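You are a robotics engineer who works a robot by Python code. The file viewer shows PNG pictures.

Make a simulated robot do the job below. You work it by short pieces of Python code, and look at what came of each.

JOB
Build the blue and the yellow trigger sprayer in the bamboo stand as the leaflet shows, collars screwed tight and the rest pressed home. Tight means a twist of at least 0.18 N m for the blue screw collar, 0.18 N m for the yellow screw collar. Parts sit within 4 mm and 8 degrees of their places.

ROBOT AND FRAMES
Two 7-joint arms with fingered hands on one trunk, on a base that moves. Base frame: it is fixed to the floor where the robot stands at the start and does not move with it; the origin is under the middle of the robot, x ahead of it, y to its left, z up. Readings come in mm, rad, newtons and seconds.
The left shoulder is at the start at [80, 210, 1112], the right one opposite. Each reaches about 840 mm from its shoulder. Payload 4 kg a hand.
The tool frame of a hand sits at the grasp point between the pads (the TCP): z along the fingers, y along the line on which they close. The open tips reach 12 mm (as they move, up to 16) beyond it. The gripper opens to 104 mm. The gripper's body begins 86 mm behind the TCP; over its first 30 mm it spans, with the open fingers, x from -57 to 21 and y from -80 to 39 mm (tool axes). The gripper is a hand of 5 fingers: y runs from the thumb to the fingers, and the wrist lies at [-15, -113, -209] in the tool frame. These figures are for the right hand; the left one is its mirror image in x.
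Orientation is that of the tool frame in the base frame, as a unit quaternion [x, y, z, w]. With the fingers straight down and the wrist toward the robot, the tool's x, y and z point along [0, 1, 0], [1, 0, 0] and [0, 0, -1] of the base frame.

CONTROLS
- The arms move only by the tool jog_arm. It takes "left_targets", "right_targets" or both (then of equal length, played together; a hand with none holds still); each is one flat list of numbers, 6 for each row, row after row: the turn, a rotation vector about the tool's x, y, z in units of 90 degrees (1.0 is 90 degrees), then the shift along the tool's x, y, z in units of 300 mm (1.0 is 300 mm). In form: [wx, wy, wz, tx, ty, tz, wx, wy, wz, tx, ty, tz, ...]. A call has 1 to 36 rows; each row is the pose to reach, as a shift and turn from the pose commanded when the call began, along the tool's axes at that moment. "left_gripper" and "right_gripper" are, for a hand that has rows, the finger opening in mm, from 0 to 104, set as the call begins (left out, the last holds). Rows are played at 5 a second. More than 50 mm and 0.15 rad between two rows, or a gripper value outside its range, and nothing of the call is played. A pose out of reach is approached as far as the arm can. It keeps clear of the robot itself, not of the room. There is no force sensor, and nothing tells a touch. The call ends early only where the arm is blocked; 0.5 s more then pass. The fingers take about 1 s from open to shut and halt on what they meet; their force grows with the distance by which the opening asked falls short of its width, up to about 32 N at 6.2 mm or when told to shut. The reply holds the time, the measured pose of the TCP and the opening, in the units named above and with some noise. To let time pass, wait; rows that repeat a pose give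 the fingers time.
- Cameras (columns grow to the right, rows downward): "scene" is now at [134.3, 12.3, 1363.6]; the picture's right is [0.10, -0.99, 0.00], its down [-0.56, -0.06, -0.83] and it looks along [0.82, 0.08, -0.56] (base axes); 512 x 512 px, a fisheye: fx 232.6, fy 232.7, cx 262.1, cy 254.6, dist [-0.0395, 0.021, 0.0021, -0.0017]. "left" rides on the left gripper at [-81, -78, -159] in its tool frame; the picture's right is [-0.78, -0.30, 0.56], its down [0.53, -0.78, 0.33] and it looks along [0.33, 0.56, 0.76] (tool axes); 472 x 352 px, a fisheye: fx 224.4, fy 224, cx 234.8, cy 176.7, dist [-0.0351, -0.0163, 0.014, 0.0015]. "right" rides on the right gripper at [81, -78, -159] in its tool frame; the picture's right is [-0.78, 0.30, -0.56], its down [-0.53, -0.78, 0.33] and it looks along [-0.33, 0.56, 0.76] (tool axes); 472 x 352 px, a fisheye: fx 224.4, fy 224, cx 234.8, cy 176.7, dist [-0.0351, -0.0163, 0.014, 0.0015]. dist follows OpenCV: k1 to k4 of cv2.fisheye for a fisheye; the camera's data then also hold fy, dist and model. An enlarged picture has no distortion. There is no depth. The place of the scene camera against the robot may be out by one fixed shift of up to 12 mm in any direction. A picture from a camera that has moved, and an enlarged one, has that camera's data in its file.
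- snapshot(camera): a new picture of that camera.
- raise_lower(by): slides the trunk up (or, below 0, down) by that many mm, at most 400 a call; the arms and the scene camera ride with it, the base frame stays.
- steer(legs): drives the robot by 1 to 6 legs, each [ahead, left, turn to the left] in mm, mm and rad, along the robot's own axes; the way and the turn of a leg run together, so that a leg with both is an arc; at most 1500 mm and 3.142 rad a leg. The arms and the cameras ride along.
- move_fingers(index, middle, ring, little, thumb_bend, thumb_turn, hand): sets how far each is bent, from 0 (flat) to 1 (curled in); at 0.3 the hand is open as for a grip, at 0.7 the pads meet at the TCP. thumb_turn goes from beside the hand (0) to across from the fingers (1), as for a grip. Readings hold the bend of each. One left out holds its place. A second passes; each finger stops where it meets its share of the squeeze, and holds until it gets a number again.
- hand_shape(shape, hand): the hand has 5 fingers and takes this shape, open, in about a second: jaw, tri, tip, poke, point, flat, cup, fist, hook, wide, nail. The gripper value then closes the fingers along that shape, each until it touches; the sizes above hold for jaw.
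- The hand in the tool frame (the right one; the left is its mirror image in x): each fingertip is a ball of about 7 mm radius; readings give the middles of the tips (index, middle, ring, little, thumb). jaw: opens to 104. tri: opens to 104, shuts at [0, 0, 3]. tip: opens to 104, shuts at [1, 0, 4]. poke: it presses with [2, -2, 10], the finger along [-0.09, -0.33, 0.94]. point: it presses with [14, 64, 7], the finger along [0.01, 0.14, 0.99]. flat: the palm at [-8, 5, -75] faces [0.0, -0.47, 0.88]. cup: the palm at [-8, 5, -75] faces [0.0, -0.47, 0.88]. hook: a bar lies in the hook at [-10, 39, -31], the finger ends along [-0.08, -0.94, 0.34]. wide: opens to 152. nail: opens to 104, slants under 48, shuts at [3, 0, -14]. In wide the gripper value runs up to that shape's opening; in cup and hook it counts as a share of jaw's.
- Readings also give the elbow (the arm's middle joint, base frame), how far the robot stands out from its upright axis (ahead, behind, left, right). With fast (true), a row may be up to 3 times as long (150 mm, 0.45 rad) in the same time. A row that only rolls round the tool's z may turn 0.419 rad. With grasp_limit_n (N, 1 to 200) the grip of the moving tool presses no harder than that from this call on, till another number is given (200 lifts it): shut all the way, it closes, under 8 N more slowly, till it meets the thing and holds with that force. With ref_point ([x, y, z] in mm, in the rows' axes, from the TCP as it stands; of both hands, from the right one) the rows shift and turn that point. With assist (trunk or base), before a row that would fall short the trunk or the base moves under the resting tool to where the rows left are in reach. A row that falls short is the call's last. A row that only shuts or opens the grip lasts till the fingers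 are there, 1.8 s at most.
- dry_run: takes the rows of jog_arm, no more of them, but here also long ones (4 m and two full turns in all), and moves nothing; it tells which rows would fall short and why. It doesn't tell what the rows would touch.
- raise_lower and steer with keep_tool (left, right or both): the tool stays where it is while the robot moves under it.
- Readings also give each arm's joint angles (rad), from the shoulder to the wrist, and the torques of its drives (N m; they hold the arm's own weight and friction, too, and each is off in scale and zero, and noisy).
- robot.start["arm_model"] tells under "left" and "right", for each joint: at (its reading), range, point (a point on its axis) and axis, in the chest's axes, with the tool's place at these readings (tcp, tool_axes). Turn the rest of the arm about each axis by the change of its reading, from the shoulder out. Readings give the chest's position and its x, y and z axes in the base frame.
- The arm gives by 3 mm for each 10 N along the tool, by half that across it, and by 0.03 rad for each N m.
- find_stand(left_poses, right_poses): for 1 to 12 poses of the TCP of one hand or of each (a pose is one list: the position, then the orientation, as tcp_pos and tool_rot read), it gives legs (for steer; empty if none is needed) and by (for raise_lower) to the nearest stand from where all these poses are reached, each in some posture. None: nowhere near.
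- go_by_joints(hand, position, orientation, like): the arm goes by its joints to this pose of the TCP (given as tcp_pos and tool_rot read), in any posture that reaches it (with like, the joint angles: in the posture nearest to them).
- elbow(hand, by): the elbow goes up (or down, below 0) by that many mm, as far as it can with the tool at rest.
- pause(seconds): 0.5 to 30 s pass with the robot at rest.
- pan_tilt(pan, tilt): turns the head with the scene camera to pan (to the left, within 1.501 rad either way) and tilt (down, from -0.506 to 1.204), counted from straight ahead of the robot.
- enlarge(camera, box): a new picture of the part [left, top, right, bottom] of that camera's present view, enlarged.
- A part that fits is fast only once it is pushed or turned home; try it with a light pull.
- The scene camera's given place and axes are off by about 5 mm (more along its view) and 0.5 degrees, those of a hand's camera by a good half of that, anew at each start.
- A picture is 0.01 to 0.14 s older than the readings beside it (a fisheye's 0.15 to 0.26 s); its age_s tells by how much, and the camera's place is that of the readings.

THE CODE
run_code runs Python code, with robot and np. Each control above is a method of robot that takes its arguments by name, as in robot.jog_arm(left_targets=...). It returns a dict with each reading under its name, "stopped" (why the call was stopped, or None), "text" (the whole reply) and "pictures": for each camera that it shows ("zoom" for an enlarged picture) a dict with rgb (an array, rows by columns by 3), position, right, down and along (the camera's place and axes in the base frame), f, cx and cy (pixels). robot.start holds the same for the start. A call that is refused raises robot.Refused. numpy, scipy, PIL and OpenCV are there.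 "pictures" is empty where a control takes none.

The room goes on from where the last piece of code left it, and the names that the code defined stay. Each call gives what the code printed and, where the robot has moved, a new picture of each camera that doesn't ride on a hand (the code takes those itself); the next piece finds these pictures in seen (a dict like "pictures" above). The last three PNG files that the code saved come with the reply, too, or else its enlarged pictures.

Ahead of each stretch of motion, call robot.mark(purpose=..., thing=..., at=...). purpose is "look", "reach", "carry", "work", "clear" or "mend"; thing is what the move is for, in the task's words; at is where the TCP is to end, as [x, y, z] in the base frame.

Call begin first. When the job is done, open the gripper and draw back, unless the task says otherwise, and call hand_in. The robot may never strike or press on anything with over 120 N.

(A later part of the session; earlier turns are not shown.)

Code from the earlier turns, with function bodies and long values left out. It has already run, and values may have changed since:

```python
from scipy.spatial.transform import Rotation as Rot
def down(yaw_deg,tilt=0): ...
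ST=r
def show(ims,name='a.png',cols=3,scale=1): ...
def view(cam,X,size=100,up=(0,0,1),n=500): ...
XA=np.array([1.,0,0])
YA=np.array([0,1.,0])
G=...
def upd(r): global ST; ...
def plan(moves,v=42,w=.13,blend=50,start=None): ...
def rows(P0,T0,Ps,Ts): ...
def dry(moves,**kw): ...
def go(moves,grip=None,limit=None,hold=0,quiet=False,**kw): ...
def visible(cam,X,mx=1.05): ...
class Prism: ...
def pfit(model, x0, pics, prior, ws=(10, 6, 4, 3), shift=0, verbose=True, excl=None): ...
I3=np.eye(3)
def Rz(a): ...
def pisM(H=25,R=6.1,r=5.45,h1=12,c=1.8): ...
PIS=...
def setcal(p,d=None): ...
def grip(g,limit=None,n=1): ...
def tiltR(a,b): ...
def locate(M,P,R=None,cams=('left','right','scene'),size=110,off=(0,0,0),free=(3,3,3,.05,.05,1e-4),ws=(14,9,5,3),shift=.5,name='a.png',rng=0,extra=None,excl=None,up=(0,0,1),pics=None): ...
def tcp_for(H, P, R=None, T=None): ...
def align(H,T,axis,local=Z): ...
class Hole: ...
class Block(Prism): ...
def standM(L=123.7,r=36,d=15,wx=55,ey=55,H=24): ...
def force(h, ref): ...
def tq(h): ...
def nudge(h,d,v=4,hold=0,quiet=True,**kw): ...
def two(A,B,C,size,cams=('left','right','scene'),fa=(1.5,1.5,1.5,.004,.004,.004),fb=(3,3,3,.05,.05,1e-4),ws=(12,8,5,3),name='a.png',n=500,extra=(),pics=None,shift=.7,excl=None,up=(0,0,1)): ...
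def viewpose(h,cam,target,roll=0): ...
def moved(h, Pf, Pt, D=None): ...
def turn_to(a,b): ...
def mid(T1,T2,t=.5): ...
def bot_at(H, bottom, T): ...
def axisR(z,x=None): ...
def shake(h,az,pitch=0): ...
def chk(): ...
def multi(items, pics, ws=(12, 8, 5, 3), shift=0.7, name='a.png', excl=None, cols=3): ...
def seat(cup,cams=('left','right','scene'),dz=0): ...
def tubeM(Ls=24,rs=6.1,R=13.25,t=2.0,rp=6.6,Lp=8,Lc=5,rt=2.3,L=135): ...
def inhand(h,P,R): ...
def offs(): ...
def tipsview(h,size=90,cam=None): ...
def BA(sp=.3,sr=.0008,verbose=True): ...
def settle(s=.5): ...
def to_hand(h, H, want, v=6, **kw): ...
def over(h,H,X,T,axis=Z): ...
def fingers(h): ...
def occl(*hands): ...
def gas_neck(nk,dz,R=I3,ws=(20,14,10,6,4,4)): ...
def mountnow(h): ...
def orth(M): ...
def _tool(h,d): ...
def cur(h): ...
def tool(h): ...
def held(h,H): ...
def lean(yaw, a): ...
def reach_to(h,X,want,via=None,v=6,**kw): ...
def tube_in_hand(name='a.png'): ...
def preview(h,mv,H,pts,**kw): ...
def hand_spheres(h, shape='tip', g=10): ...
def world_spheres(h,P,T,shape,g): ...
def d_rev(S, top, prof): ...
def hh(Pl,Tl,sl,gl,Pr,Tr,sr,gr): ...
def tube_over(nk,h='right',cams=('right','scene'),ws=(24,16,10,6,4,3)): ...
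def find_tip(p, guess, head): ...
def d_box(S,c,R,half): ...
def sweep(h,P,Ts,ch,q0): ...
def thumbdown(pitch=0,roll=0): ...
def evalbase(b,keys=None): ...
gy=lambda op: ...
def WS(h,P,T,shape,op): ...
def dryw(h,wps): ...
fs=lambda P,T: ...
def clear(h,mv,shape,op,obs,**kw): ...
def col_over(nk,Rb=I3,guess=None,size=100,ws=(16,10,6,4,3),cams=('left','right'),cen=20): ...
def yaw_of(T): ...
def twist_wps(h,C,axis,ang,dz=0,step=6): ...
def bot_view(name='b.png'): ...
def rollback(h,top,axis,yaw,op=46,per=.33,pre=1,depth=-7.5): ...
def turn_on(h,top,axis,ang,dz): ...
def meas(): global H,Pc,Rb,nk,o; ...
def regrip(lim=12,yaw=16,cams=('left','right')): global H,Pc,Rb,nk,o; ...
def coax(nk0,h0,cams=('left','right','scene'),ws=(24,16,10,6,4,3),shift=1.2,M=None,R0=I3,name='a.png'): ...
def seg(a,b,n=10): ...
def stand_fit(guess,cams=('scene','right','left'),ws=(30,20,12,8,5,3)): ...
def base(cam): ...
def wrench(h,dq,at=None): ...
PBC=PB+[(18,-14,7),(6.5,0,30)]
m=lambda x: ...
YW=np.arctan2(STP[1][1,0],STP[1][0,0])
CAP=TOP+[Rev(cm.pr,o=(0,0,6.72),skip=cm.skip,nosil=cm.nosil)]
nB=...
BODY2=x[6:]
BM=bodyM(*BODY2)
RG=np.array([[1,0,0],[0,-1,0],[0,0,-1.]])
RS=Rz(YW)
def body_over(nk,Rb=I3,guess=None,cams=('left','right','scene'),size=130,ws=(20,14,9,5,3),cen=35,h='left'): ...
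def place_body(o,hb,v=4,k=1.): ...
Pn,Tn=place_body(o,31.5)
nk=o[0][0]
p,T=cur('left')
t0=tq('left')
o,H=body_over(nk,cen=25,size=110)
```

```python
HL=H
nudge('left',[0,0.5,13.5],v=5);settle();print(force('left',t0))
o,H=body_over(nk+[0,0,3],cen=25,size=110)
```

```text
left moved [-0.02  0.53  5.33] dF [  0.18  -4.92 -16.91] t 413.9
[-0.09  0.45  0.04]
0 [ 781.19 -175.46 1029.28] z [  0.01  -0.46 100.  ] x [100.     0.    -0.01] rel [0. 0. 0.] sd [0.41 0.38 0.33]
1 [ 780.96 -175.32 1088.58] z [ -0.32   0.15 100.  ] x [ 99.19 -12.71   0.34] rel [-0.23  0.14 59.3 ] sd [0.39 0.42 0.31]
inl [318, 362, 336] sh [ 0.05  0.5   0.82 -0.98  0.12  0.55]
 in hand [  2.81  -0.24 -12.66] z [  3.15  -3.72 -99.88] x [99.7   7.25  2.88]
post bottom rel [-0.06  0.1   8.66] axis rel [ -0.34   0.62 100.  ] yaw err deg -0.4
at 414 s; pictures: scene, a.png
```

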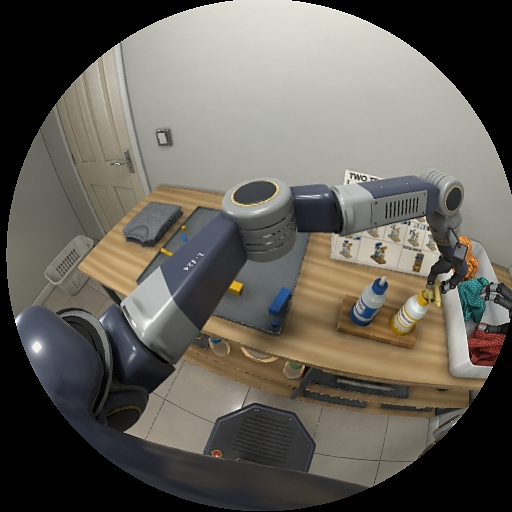

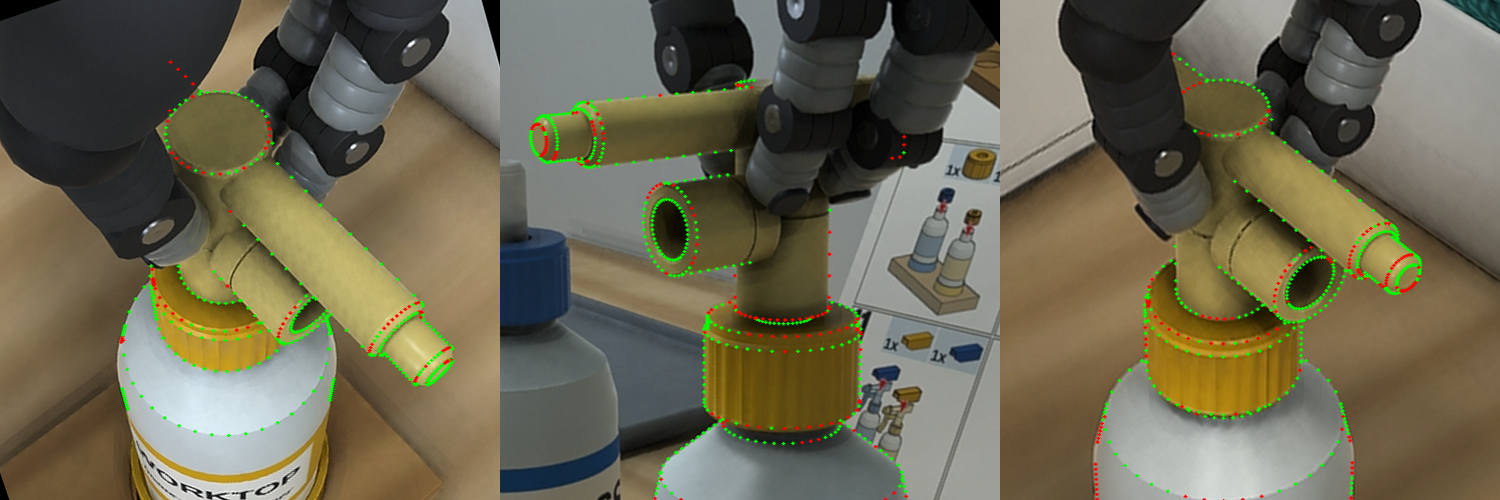

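```python
HL=H
nudge('left',[0,0,-17],v=5);print(force('left',t0))
o,H=body_over(nk,cen=25,size=110)
```

```text
left moved [ 0.24 -0.49 -6.78] dF [ 0.37  3.52 20.16] t 415.9
[ 0.27  3.97 20.21]
0 [ 781.07 -175.35 1025.29] z [ -0.44  -0.4  100.  ] x [100.    -0.     0.44] rel [0. 0. 0.] sd [0.42 0.39 0.36]
1 [ 780.91 -175.55 1084.38] z [ -0.24  -0.41 100.  ] x [ 99.13 -13.17   0.19] rel [-0.16 -0.21 59.1 ] sd [0.39 0.43 0.34]
inl [301, 362, 336] sh [-0.61  0.47  0.48 -0.7   0.48  0.36]
 in hand [  2.65  -0.44 -15.25] z [  3.62  -2.33 -99.91] x [99.63  7.93  3.42]
post bottom rel [-0.    0.03  8.46] axis rel [  0.19  -0.   100.  ] yaw err deg -0.7
at 416 s; pictures: scene, a.png
```

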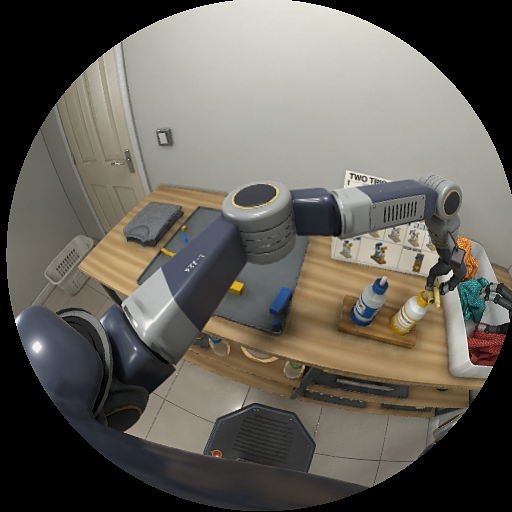

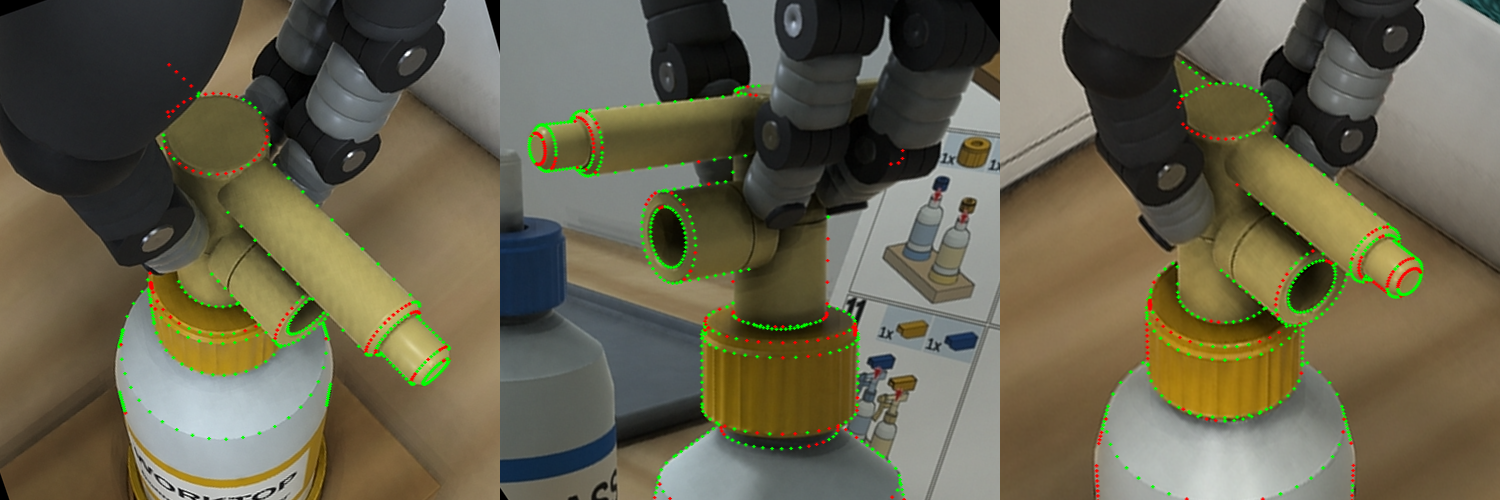

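```python
PYB=o[1];nY=o[0][0]+[0,0,.6]
robot.mark(purpose='clear',thing='yellow pump body',at=[float(x) for x in cur('left')[0]+[0,0,50]])
nudge('left',[0,0,9.5],v=10);grip({'left':40},limit=200)
bb=np.array([920.,441,916]);Rb0=Rz(-.075)@Rot.from_rotvec([0,-.047,0]).as_matrix();Tg=Rb0@RG
p,T=cur('left')
mv={'left':[(p+[0,0,48],T,18),(np.array([830,-20,1130.]),T),(np.array([900,330,1040.]),Tg),(bb+[-3,0,75],Tg),(bb+[-1,0,26],Tg,14)]}
robot.mark(purpose='reach',thing='blue pump body',at=[float(x) for x in bb-[0,0,10]])
r=dry(mv,blend=30)
if 'every row' in r['text']:
    go(mv,blend=30);settle()
    Pb,Rbd=locate(BM,bb,Rb0,size=120,off=(-12,0,-22),free=(2,2,1,.02,.02,.03),ws=(20,12,8,5,3),excl=occl('left','right'));H=inhand('left',Pb,Rbd)
```

```text
left moved [-0.24 -1.29  0.96] dF [ -0.29  -4.   -15.18] t 416.4
left t 418.1 open 39.9 tips [[-8.8, 26.9, 3.3], [7.8, 26.1, 3.2], [24.8, -6.3, -56.1], [36.4, -8.1, -62.7], [-0.3, -27.5, 2.1]] at [780.0, -173.4, 1067.5]
23 rows: every row is in reach
left fingertips at the last pose, as now bent (base frame): [[910.0, 414.0, 938.0], [927.0, 413.0, 940.0], [943.0, 444.0, 999.0], [955.0, 445.0, 1007.0], [923.0, 468.0, 939.0]]
left t 423.7 rows 23 at [921.13 439.67 940.75] err [ 2.13 -1.33 -1.25] rot [ 2.19  0.55 -2.02] open 40.1
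loc [920.04 442.06 915.58] sd [0.32 0.36 0.3 ] zaxis [-5.46  0.75 99.85] xaxis [99.56 -7.61  5.5 ] inl [244, 270, 242] sh [-0.32 -0.38 -0.58 -0.12 -0.19 -0.08]
 in hand [-2.43 -2.27 25.  ] z [ -0.88  -0.52 -99.99] x [100.    -0.07  -0.88]
at 424 s; pictures: scene, a.png
```

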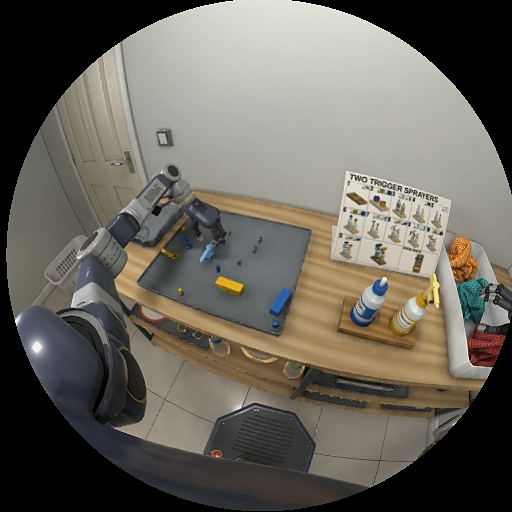

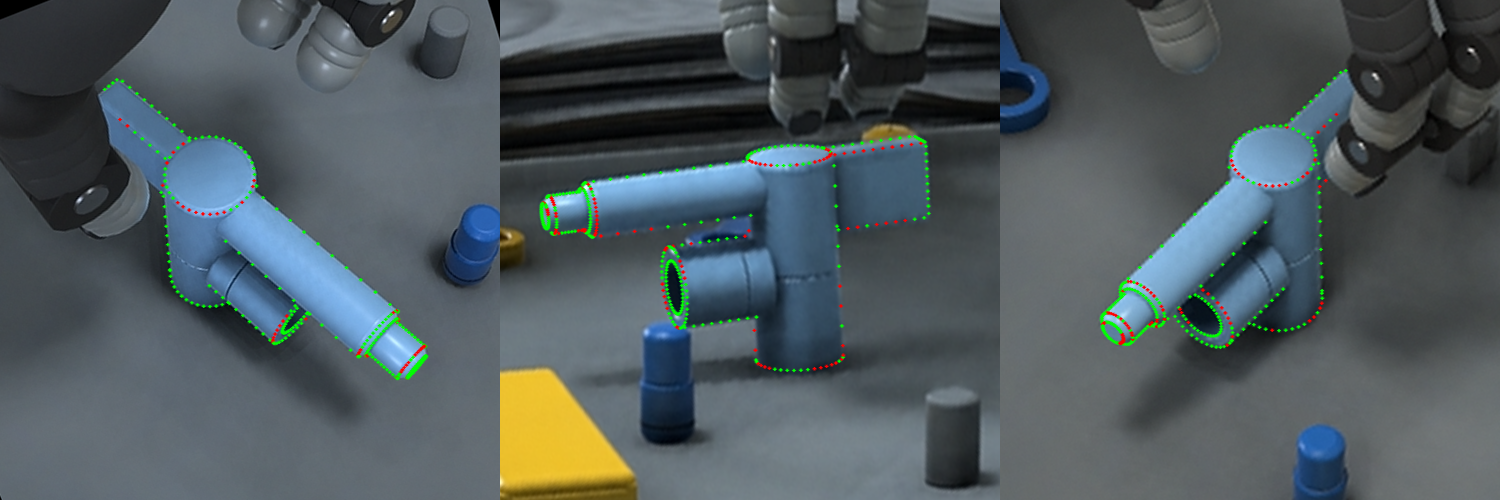

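```python
Tg=Rbd@RG;pt_,Tt_=tool('left');p,T=cur('left')
Pg=Pb-Tg@np.array([0.5,0.8,-9.5])+(p-pt_)
go({'left':[(Pg+Rbd[:,2]*20,Tg,10),(Pg,Tg,7)]},blend=6)
grip({'left':0},limit=12)
P,R=locate(BM,Pb,Rbd,size=120,off=(-12,0,-22),free=(2,2,1,.03,.03,.03),ws=(20,12,8,5,3),excl=occl('left','right'),name='b.png');HL=inhand('left',P,R)
p,T=cur('left');pt_,_=tool('left')
Pn,Tn=tcp_for(HL,nB+[0,0,29.3+50.6+10],R=RS);Pn=Pn+(p-pt_)
mv={'left':[(p+Rbd[:,2]*28,T,10),(p+[-10,-15,85],T,24),(np.array([835,70,1125.]),Tn),(Pn+[0,3,20],Tn,28),(Pn,Tn,10)]}
robot.mark(purpose='carry',thing='blue pump body',at=[float(x) for x in nB+[0,0,47]])
if ST['left_opening']>7:
    go(mv,blend=25);settle();o,H=body_over(nB,ws=(30,20,14,9,5,3))
```

```text
left t 425.8 rows 6 at [918.84 442.88 908.86] err [-1.28  0.05  2.8 ] rot [-0.01 -2.53 -3.56] open 40.1
left t 427.7 open 12.8 tips [[-9.3, 9.1, 4.1], [8.3, 12.8, 5.0], [25.5, -6.9, -60.8], [35.9, -7.8, -67.1], [-0.7, -14.8, 2.8]] at [919.5, 442.9, 908.1]
loc [921.   442.54 916.79] sd [0.31 0.38 0.3 ] zaxis [-3.08  1.68 99.94] xaxis [99.75 -6.34  3.18] inl [221, 245, 220] sh [-0.36 -0.61 -0.29  0.38 -0.17 -0.04]
 in hand [ 2.82  0.28 -7.78] z [  2.52  -1.09 -99.96] x [99.96 -1.59  2.54]
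left t 433.4 rows 22 at [ 793.67  -48.93 1107.4 ] err [ 0.53  0.06 -0.48] rot [ 0.92 -0.29  3.34] open 12.3
0 [ 796.1   -49.76 1025.5 ] z [  0.1    0.79 100.  ] x [100.   -0.   -0.1] rel [0. 0. 0.] sd [0.44 0.38 0.35]
1 [ 796.74  -48.53 1116.74] z [  0.19  -0.03 100.  ] x [ 99.23 -12.37  -0.19] rel [ 0.64  1.23 91.24] sd [0.41 0.41 0.32]
inl [408, 464, 488] sh [ 0.13 -0.28 -0.29 -0.41 -0.31 -0.01]
 in hand [ 3.17 -0.97 -9.41] z [  2.68  -1.19 -99.96] x [99.96 -0.87  2.69]
post bottom rel [ 0.5   0.92 40.61] axis rel [  0.08  -0.82 100.  ] yaw err deg -0.2
at 434 s; pictures: scene, b.png, a.png
```

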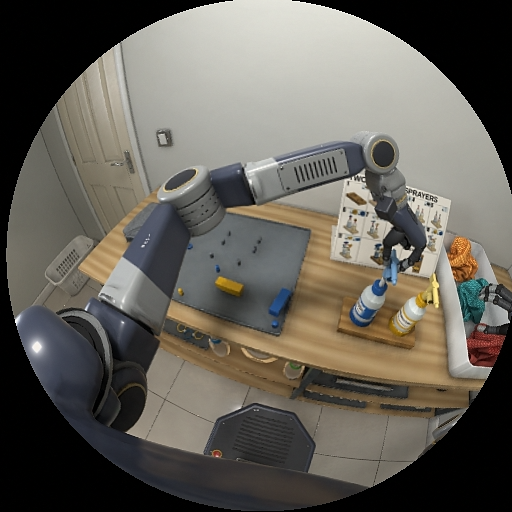

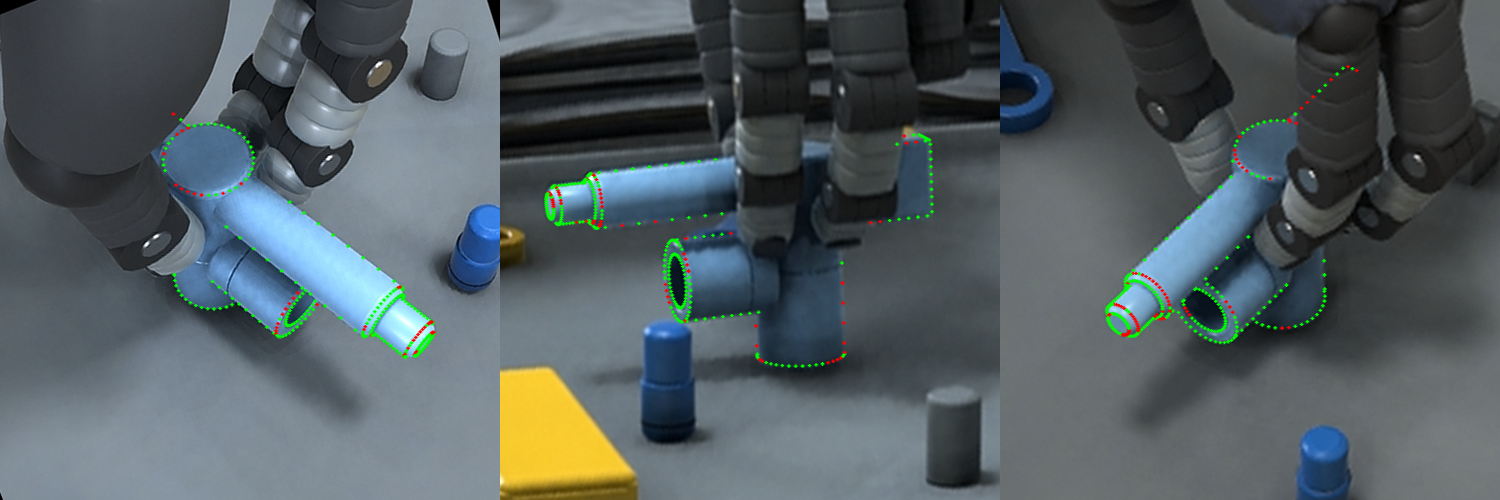

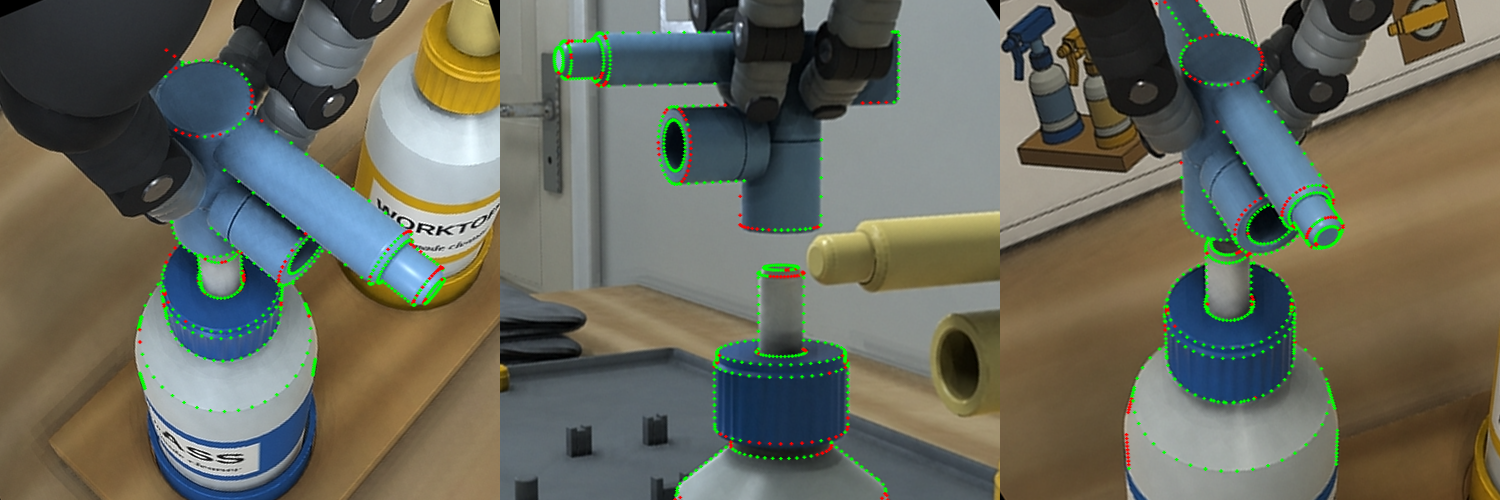

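```python
HL=H;nk=o[0][0];p,T=cur('left');t0=tq('left')
robot.mark(purpose='work',thing='blue pump body',at=[float(x) for x in p+[-.5,-1,-32]])
go({'left':[(p+[-.55,-1,-6],T,4),(p+[-.55,-1,-16],T,3.5)]},blend=2);F=force('left',t0);print(F)
o,H=body_over(nk,cen=30)
hb=(o[1][0]-o[1][1][:,2]*BODY2[0]-o[0][0])[2]
if F[2]<3 and hb<27.5:
    HL=H;d=o[0][0]-o[1][0]
    nudge('left',[np.clip(d[0],-1,1),np.clip(d[1],-1,1),-(hb-8.3)-10],v=4,hold=1);print(force('left',t0))
    o,H=body_over(nk,guess=(nk+[0,0,59],RS),cen=25,size=110)
```

```text
left t 435.5 rows 6 at [ 792.74  -50.47 1091.63] err [-0.43 -0.49  0.39] rot [-0.06 -2.52  0.3 ] open 11.3
[-0.28 -0.74 -0.05]
0 [ 795.94  -50.15 1025.73] z [  0.09   0.25 100.  ] x [100.    -0.    -0.09] rel [0. 0. 0.] sd [0.43 0.38 0.36]
1 [ 795.95  -50.28 1101.21] z [  0.34  -0.16 100.  ] x [ 99.22 -12.45  -0.36] rel [ 0.01 -0.12 75.48] sd [0.41 0.41 0.33]
inl [380, 412, 432] sh [ 0.11  0.03  0.24 -0.04 -0.2  -0.07]
 in hand [ 3.42 -0.73 -9.48] z [  3.1   -1.12 -99.95] x [99.95 -0.76  3.11]
post bottom rel [-0.18 -0.1  24.84] axis rel [  0.25  -0.41 100.  ] yaw err deg -0.3
left moved [  0.29  -0.56 -17.91] dF [ 0.3   1.42 13.11] t 437.6
[ 0.03  0.66 13.06]
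0 [ 796.54  -50.56 1025.35] z [  0.02  -0.18 100.  ] x [100.     0.    -0.02] rel [0. 0. 0.] sd [0.43 0.38 0.34]
1 [ 796.51  -50.44 1084.38] z [ -0.01   0.06 100.  ] x [ 99.23 -12.39   0.02] rel [-0.02  0.12 59.03] sd [0.4  0.4  0.31]
inl [325, 372, 360] sh [ 0.2  -0.33  0.71  0.37 -0.11  0.46]
 in hand [  3.69  -1.07 -10.55] z [  2.88  -0.43 -99.96] x [99.96 -0.68  2.88]
post bottom rel [-0.02  0.1   8.39] axis rel [ -0.04   0.25 100.  ] yaw err deg -0.2
at 438 s; pictures: scene, a.png
```

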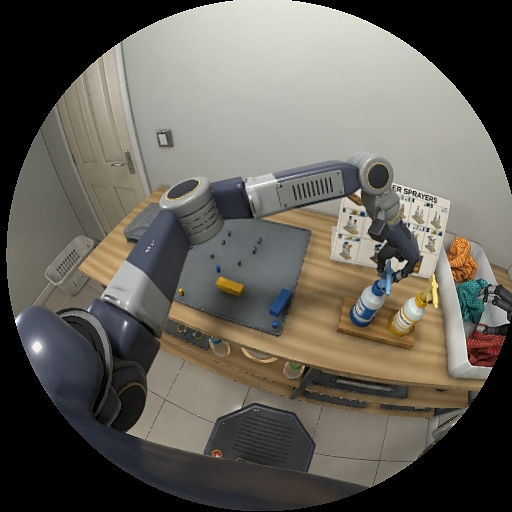

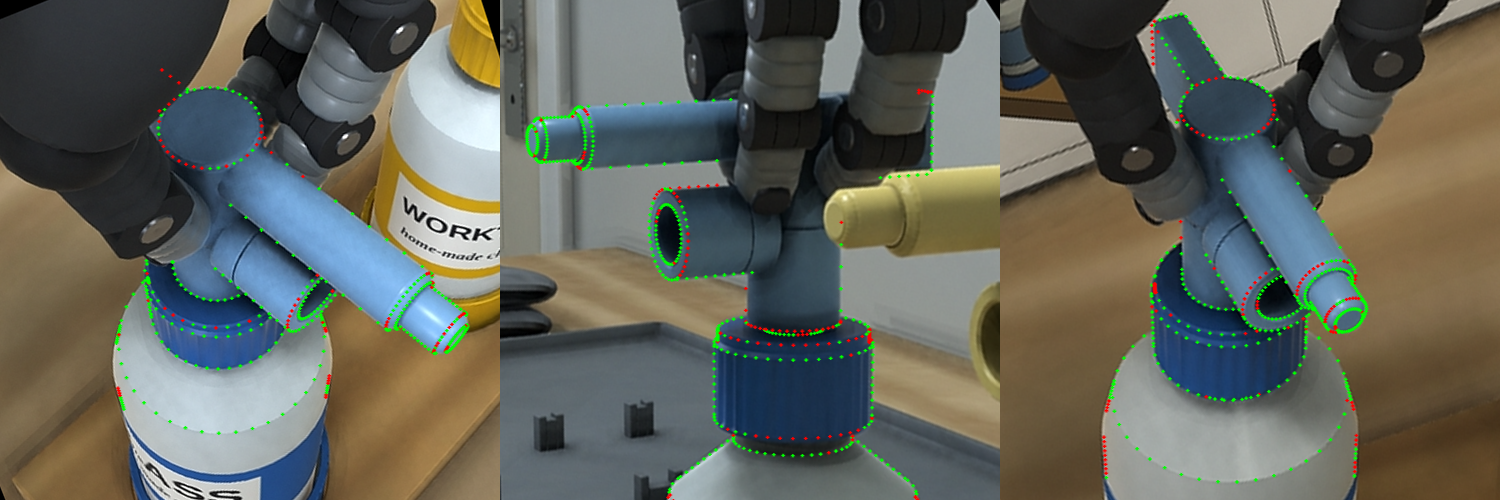

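```python
HL=H;z0=o[0][0][2]
nudge('left',[0,0,12.0],v=6);settle()
o,H=body_over(nk+[0,0,2],cen=25,size=110);print('bottle rose',o[0][0][2]-z0)
```

```text
left moved [0.97 1.22 3.86] dF [  0.7   -1.57 -14.52] t 438.7
0 [ 796.71  -49.36 1028.28] z [  0.63  -0.41 100.  ] x [100.     0.    -0.63] rel [0. 0. 0.] sd [0.43 0.38 0.34]
1 [ 797.1   -49.45 1087.35] z [  0.92  -0.17 100.  ] x [ 98.97 -14.3   -0.93] rel [ 0.39 -0.09 59.07] sd [0.41 0.41 0.31]
inl [319, 372, 381] sh [-0.42 -0.4  -0.11  0.08  0.64  0.26]
 in hand [ 3.27 -0.84 -9.44] z [  3.61  -1.27 -99.93] x [99.93  1.07  3.6 ]
post bottom rel [-0.13  0.03  8.43] axis rel [  0.28   0.24 100.  ] yaw err deg -1.3
bottle rose 2.933684704921916
at 439 s; pictures: scene, a.png
```

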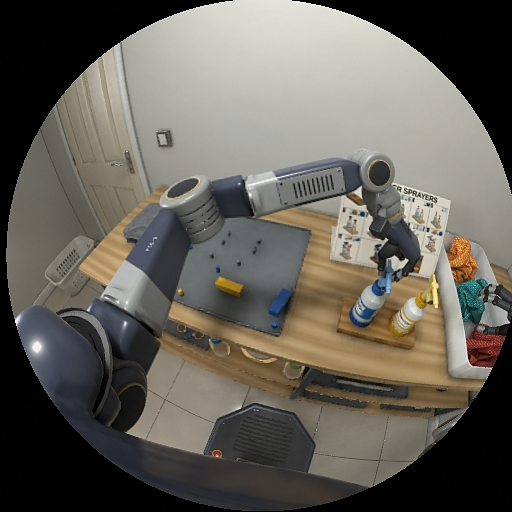

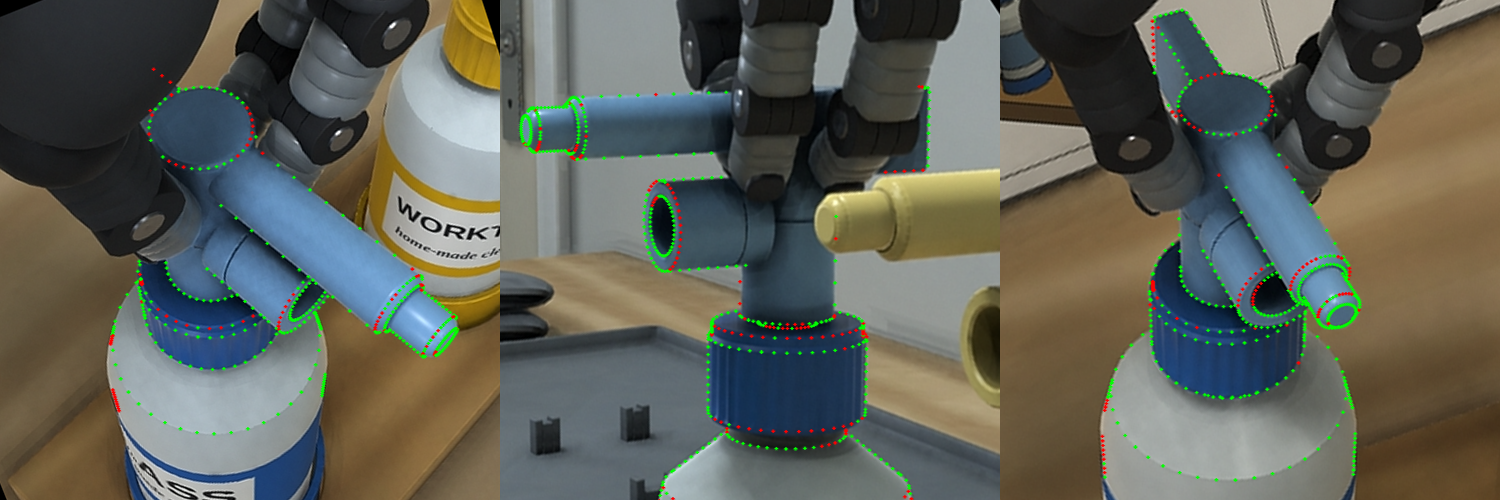

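```python
nudge('left',[-.8,-.8,-3.5],v=4)
robot.mark(purpose='clear',thing='blue pump body',at=[float(x) for x in cur('left')[0]+[0,0,50]])
grip({'left':36},limit=200)
PM=pisM(*PIS)
def pumpfit(nk,yaw=None,cams=('left','right','scene'),name='a.png',size=130,ws=(20,14,9,5,3),extra=[]):
    yaw=YW if yaw is None else yaw
    pics=[view(c,nk+[-14,0,30],size) for c in cams if visible(c,nk+[0,0,30],1.1)]
    def m(x):
        R=Rot.from_rotvec([x[3],x[4],0]).as_matrix()@Rz(x[5]);top=x[:3]+R[:,2]*59.0;return [(CAP,x[:3],R),(BM,top,R)]
    x=pfit(m,np.r_[nk,0,0,yaw],pics,(2,2,1,.015,.015,.04),ws,.8,False,occl('left','right'));q=m(x)
    print('neck',x[:3],'top',q[1][1],'axis',q[0][2][:,2]*100,'yaw err %.1f'%np.degrees(x[5]-YW),'inl',pfit.n)
    if name: show(pfit.ims,name,3)
    return q[1][1],q[1][2]
PYt,RYt=pumpfit(nY,cams=('right','scene'));PBt,RBt=pumpfit(nB,name='b.png')
yp,_=locate(PM,np.r_[G['ypis'][:2],865],I3,size=70,off=(0,0,13),free=(3,3,.7,1e-4,1e-4,1e-4),ws=(20,14,9,5,3),excl=occl('left','right'),cams=('scene','right'),name='c.png')
```

```text
left moved [-1.44 -1.21 -3.24] dF [-1.57  0.82  1.54] t 439.8
left t 441.3 open 36.2 tips [[-9.2, 25.0, 3.9], [8.5, 25.8, 3.9], [24.5, -7.5, -56.6], [37.0, -8.4, -63.8], [0.5, -26.0, 3.5]] at [793.2, -51.2, 1074.3]
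neck [ 780.28 -174.66 1026.36] top [ 780.38 -174.53 1085.36] axis [  0.17   0.22 100.  ] yaw err -0.6 inl [474, 413]
neck [ 795.42  -49.63 1025.64] top [ 795.49  -49.46 1084.64] axis [  0.12   0.29 100.  ] yaw err -1.6 inl [326, 394, 395]
loc [752.8  472.34 864.92] sd [0.43 0.64 0.45] zaxis [  0.  -0. 100.] xaxis [100.   0.  -0.] inl [103, 89] sh [-0.03 -0.05 -0.05  0.06]
at 441 s; pictures: scene, a.png, b.png, c.png
```

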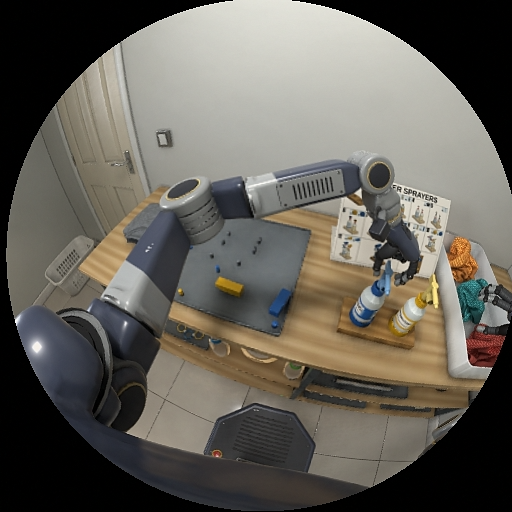

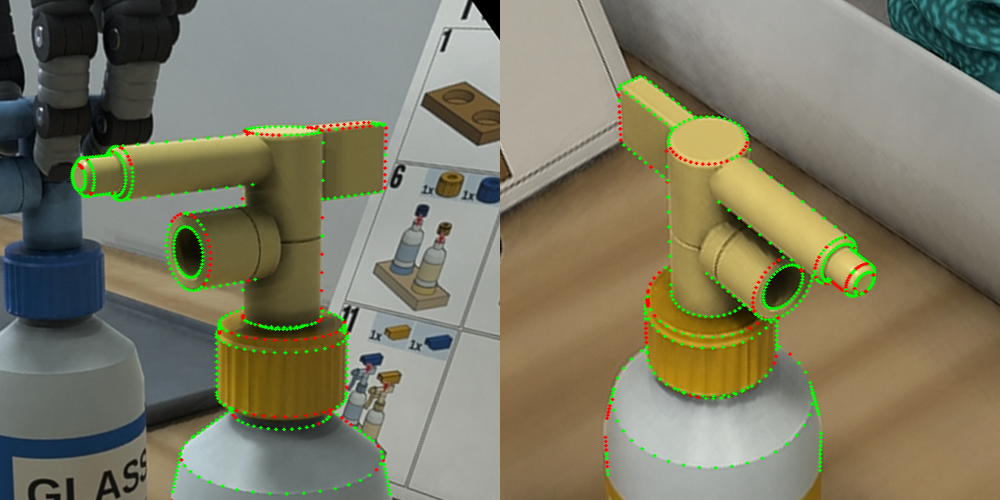

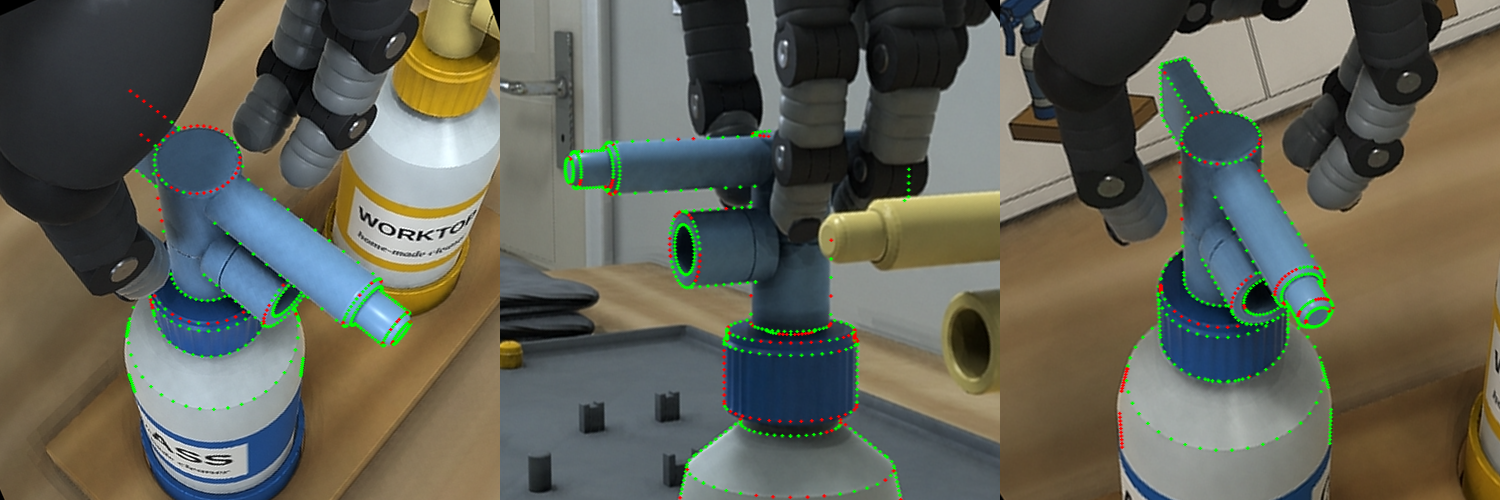

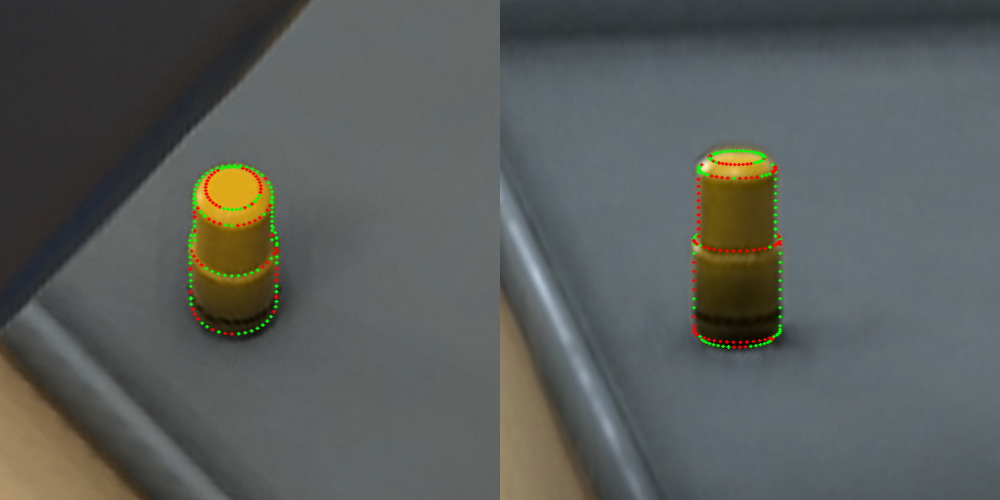

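```python
FX=Rz(YW)@XA;FY=Rz(YW)@YA;YD=np.degrees(YW)
TI=thumbdown(0,26);Tp=down(-60)
p,T=cur('left');pr,Tr=cur('right')
RGR=np.array([[-1,0,0],[0,1,0],[0,0,-1.]])   # pump frame -> right tool frame
Th=RYt@RGR;Ph=PYt-Th@np.array([0,0.8,-9.5])
mouth=PYt+RYt@np.array([-30.7,0,-28.6])
mv={'left':[(p+[0,0,48],T,18),(np.array([780,200,1080.]),mid(T,Tp,.5)),(yp+[0,-8,110],Tp),(yp+[0,0,52],Tp,16)],
    'right':[(pr+[15,40,45],mid(Tr,Th,.5)),(Ph+[0,-6,62],Th),(Ph+[0,0,32],Th,12)]}
r=dry(mv,blend=30)
dryw('left',[w[:2] for w in mv['left']]+[(yp+[0,0,24],Tp),(yp+[0,-20,120],Tp),(np.array([700,150,1060.]),mid(Tp,TI,.6)),(mouth-FX*80,TI),(mouth-FX*10,TI)])
pl=plan(mv,blend=30);print([int(hh(a,b,'tri',gy(36),c,d,'tri',gy(104))) for a,b,c,d in zip(*pl['left'],*pl['right'])])
clear('right',mv,'tri',104,[(nY,PBC+[(62,20,60)])],blend=30)
```

```text
20 rows: every row is in reach
left fingertips at the last pose, as now bent (base frame): [[759.0, 446.0, 913.0], [774.0, 453.0, 913.0], [773.0, 490.0, 974.0], [782.0, 497.0, 980.0], [741.0, 494.0, 914.0]]
right fingertips at the last pose, as now bent (base frame): [[781.0, -126.0, 1104.0], [798.0, -128.0, 1104.0], [815.0, -130.0, 1108.0], [828.0, -135.0, 1122.0], [773.0, -223.0, 1105.0]]
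left hand would fall short: row 7, 8 (row 7: the arm would meet the robot's body; short by 59.0 mm and 0.209 rad; another posture of the arm reaches the last pose; with assist the robot looks for a place from which the rows are in reach)
left fingertips at the last pose, as now bent (base frame): [[742.0, -189.0, 1039.0], [741.0, -197.0, 1053.0], [683.0, -167.0, 1083.0], [677.0, -171.0, 1094.0], [746.0, -147.0, 1069.0]]
[179, 172, 172, 203, 234, 265, 295, 325, 353, 378, 401, 425, 450, 475, 501, 530, 536, 539, 541, 542]
[56, 53, 50, 49, 49, 49, 50, 51, 51, 50, 48, 47, 45, 40, 37, 32, 26, 20, 13, 10]
low [1031, 1040, 1048, 1057, 1065, 1074, 1082, 1089, 1096, 1101, 1106, 1111, 1115, 1120, 1123, 1118, 1112, 1106, 1099, 1096]
at 441 s; pictures: scene
```

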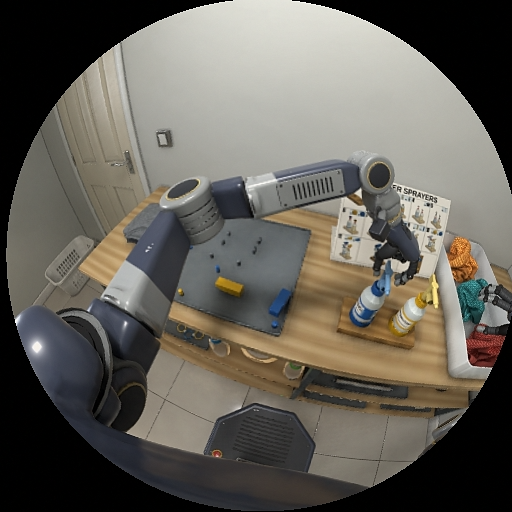

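```python
mB=PBt+RBt@np.array([-30.7,0,-28.6]);tipY=PYt+RYt@np.array([-61.4,0,-6.7]);tipB=PBt+RBt@np.array([-61.4,0,-6.7])
pre=[w[:2] for w in mv['left']]+[(yp+[0,0,24],Tp),(yp+[10,-20,130],Tp)]
def test(name,wps):
    P=np.array([w[0] for w in wps],float);T=np.array([w[1] for w in wps])
    r=robot.dry_run(left_targets=rows(*cur('left'),P,T).ravel().tolist());print(name,r['text'].split('\n')[0][:260])
for roll in(26,0,-30):
    TI=thumbdown(0,roll)
    test('Y %d'%roll,pre+[(np.array([790,150,1120.]),mid(Tp,TI,.35)),(np.array([705,0,1130.]),mid(Tp,TI,.6)),(mouth-FX*60+[0,0,5],TI),(mouth-FX*10,TI),(tipY-FX*30,TI)])
    test('B %d'%roll,pre+[(np.array([780,200,1080.]),mid(Tp,TI,.4)),(np.array([720,60,1065.]),mid(Tp,TI,.75)),(mB-FX*60,TI),(mB-FX*10,TI),(tipB-FX*30,TI)])
```

```text
Y 26 every row is in reach
B 26 every row is in reach
Y 0 every row is in reach
B 0 every row is in reach
Y -30 every row is in reach
B -30 every row is in reach
at 441 s; pictures: scene
```

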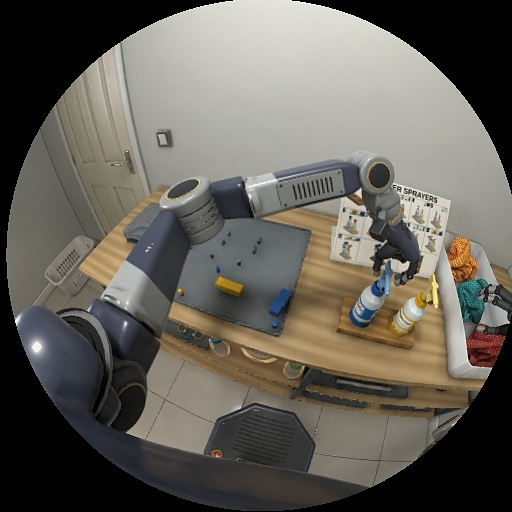

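```python
TI=thumbdown(0,26)
robot.mark(purpose='reach',thing='yellow piston',at=[float(x) for x in yp+[0,0,24]])
upd(robot.hand_shape(shape='tri',hand='right'))
go(mv,blend=30,grip={'right':40,'left':26});settle()
yp,_=locate(PM,yp,I3,size=60,off=(0,0,13),free=(2,2,.7,1e-4,1e-4,1e-4),ws=(24,14,9,5,3),excl=occl('left','right'),cams=('left','scene'),name='b.png');inhand('left',yp,I3)
PYt,RYt=pumpfit(nY,cams=('right','scene'));inhand('right',PYt,RYt)
```

```text
left t 447.3 rows 20 at [752.49 470.84 916.97] err [-0.31 -1.51  0.05] rot [-0.34 -2.4  -1.47] open 25.2
right t 447.3 rows 20 at [ 781.67 -174.91 1109.13] err [1.41 0.44 1.28] rot [ 2.2   0.13 -4.48] open 39.4
loc [752.57 472.28 865.21] sd [0.44 0.38 0.5 ] zaxis [  0.  -0. 100.] xaxis [100.   0.  -0.] inl [111, 92] sh [-0.02 -0.01  0.06 -0.01]
 in hand [ 0.69 -1.36 51.79] z [   0.2     0.17 -100.  ] x [86.69 49.85  0.26]
neck [ 781.18 -174.   1025.86] top [ 781.2  -173.9  1084.86] axis [  0.04   0.17 100.  ] yaw err -0.5 inl [359, 408]
 in hand [ 0.59  0.87 24.28] z [   0.14    0.13 -100.  ] x [-100.      0.58   -0.13]
at 448 s; pictures: scene, b.png, a.png
```

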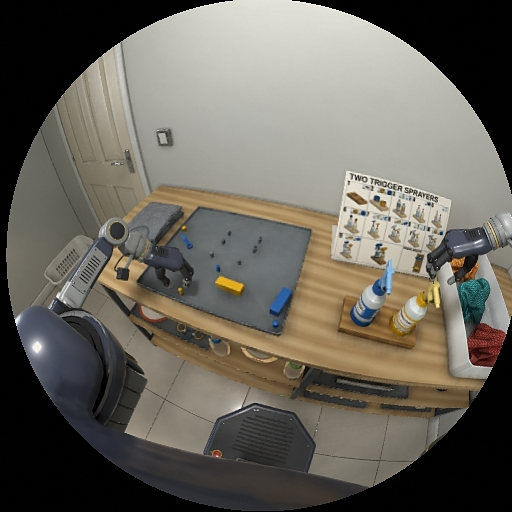

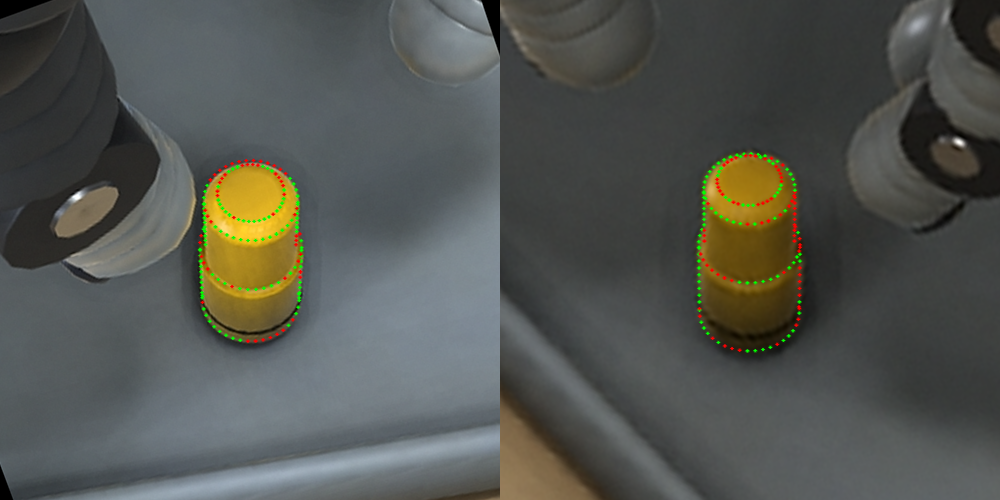

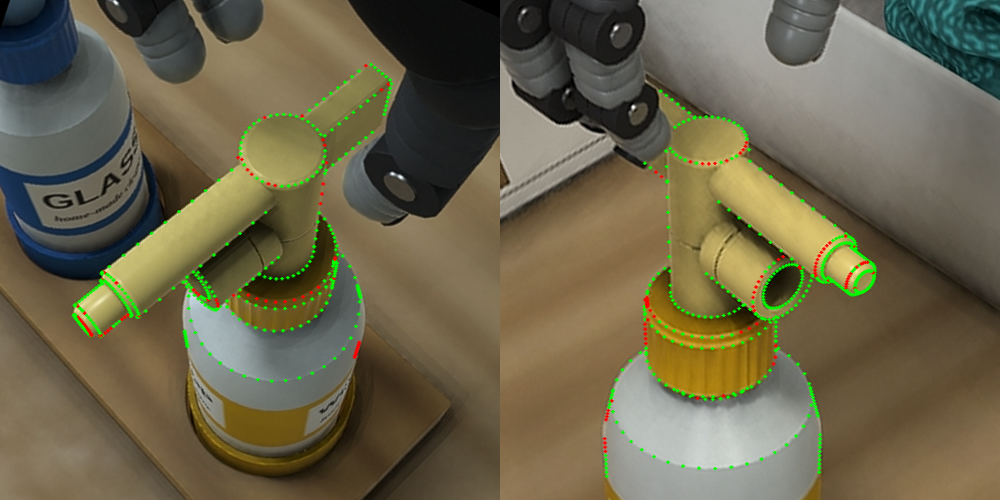

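```python
def tgt(h,X,T,want):
    p,_=cur(h);pt_,_=tool(h);return np.array(X)-T@np.array(want,float)+(p-pt_)
Pl=tgt('left',yp+[0,0,26],Tp,(0,1.8,-2.5));Th=RYt@RGR;Ph=tgt('right',PYt,Th,(-1.5,0.3,-9.5))
go({'left':[(Pl+[0,0,12],Tp,8),(Pl,Tp,4)],'right':[(Ph+[0,0,15],Th,9),(Ph,Th,6)]},blend=5);settle()
yp,_=locate(PM,yp,I3,size=60,off=(0,0,13),free=(1,1,.5,1e-4,1e-4,1e-4),ws=(14,9,5,3),excl=occl('left','right'),cams=('left','scene'),name='b.png');H=inhand('left',yp+[0,0,26],I3)
inhand('right',PYt,RYt)
```

```text
left t 449.5 rows 7 at [751.93 474.4  888.81] err [0.26 0.55 0.11] rot [-1.93  5.88  0.5 ] open 25.2
right t 449.5 rows 7 at [ 779.4  -176.37 1074.27] err [-0.27 -2.35 -1.09] rot [-8.15  0.46  1.82] open 39.4
loc [752.76 472.37 865.22] sd [0.38 0.36 0.37] zaxis [ -0.  -0. 100.] xaxis [100.  -0.   0.] inl [103, 93] sh [-0.2  -0.25 -0.06  0.26]
 in hand [-0.27  1.98 -2.25] z [  -0.59   -0.07 -100.  ] x [86.58 50.04 -0.55]
 in hand [ -1.56   2.56 -10.49] z [  -0.08   -0.81 -100.  ] x [-100.     -0.2     0.08]
at 450 s; pictures: scene, b.png
```

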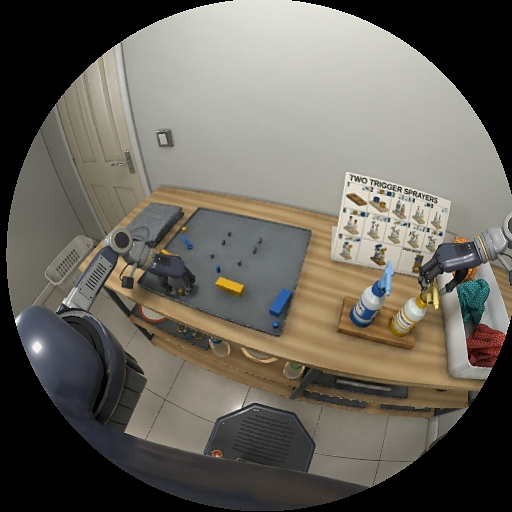

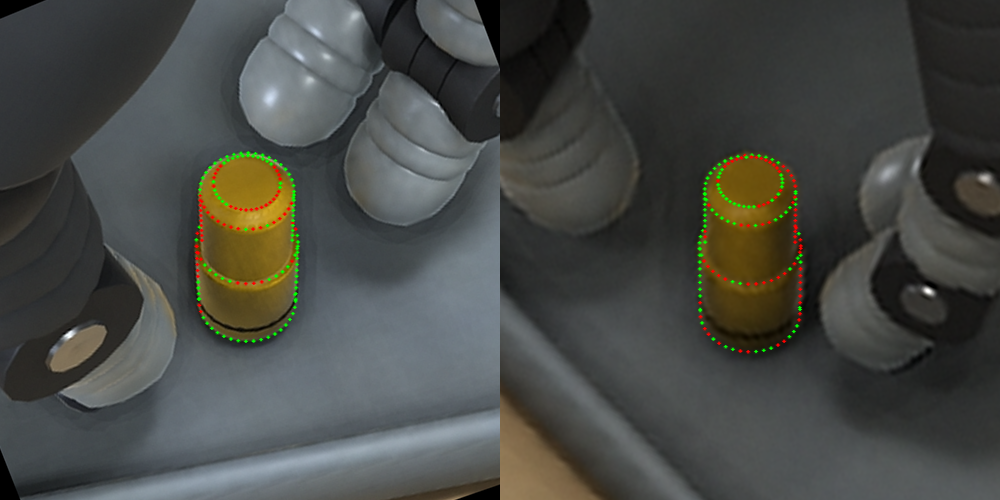

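```python
upd(robot.jog_arm(right_targets=[0,0,0,0,2/300,0],right_gripper=0.,grasp_limit_n=16))
grip({'left':0},limit=7)
HL=(H[0]+H[1]@np.array([0,0,-26.]),H[1])
p,T=cur('left');robot.mark(purpose='carry',thing='yellow piston',at=[float(x) for x in mouth-FX*10])
go({'left':[(p+[0,0,15],T,8),(p+[2,-4,50],T,16)]},blend=8);settle()
P,R=held('left',HL)
P,R=locate(PM,P,R,size=60,off=(0,0,13),free=(2,2,2,.1,.1,1e-4),ws=(24,14,9,5,3),excl=occl('left','right'),cams=('left','scene'),name='b.png');HL=inhand('left',P,R)
PYt,RYt=pumpfit(nY,cams=('right','scene'));inhand('right',PYt,RYt);print(ST['right_fingertips'],ST['left_fingertips'])
```

```text
left t 452.4 open 3.1 tips [[-8.9, 4.4, 4.0], [9.3, 9.1, 4.4], [25.2, -7.4, -59.5], [35.5, -6.6, -66.3], [-0.4, -9.0, 2.2]] at [753.0, 474.8, 888.1]
left t 454.1 rows 6 at [753.25 468.98 938.34] err [-0.98 -2.08  0.03] rot [-0.03 -0.27 -0.69] open 1.4
loc [755.33 468.2  916.17] sd [0.5  0.5  0.72] zaxis [-2.33 -0.02 99.97] xaxis [99.97 -0.05  2.33] inl [53, 19] sh [-0.05 -0.27 -0.18  0.07]
 in hand [ 1.34  1.67 22.07] z [ -2.77  -1.09 -99.96] x [86.54 50.02 -2.94]
neck [ 781.49 -174.78 1026.74] top [ 781.88 -174.49 1085.74] axis [  0.65   0.5  100.  ] yaw err 0.5 inl [337, 380]
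 in hand [ -2.68  -0.05 -10.96] z [  -0.8    -0.47 -100.  ] x [-99.99   1.29   0.79]
[[9.7, 6.8, 4.1], [-8.5, 13.1, 4.5], [-25.3, -5.7, -66.0], [-37.5, -4.8, -71.4], [0.5, -16.0, 2.9]] [[-8.9, 4.4, 4.0], [9.1, 7.9, 3.8], [25.4, -5.0, -64.4], [38.2, -5.1, -69.7], [-0.3, -9.1, 3.0]]
at 455 s; pictures: scene, b.png, a.png
```

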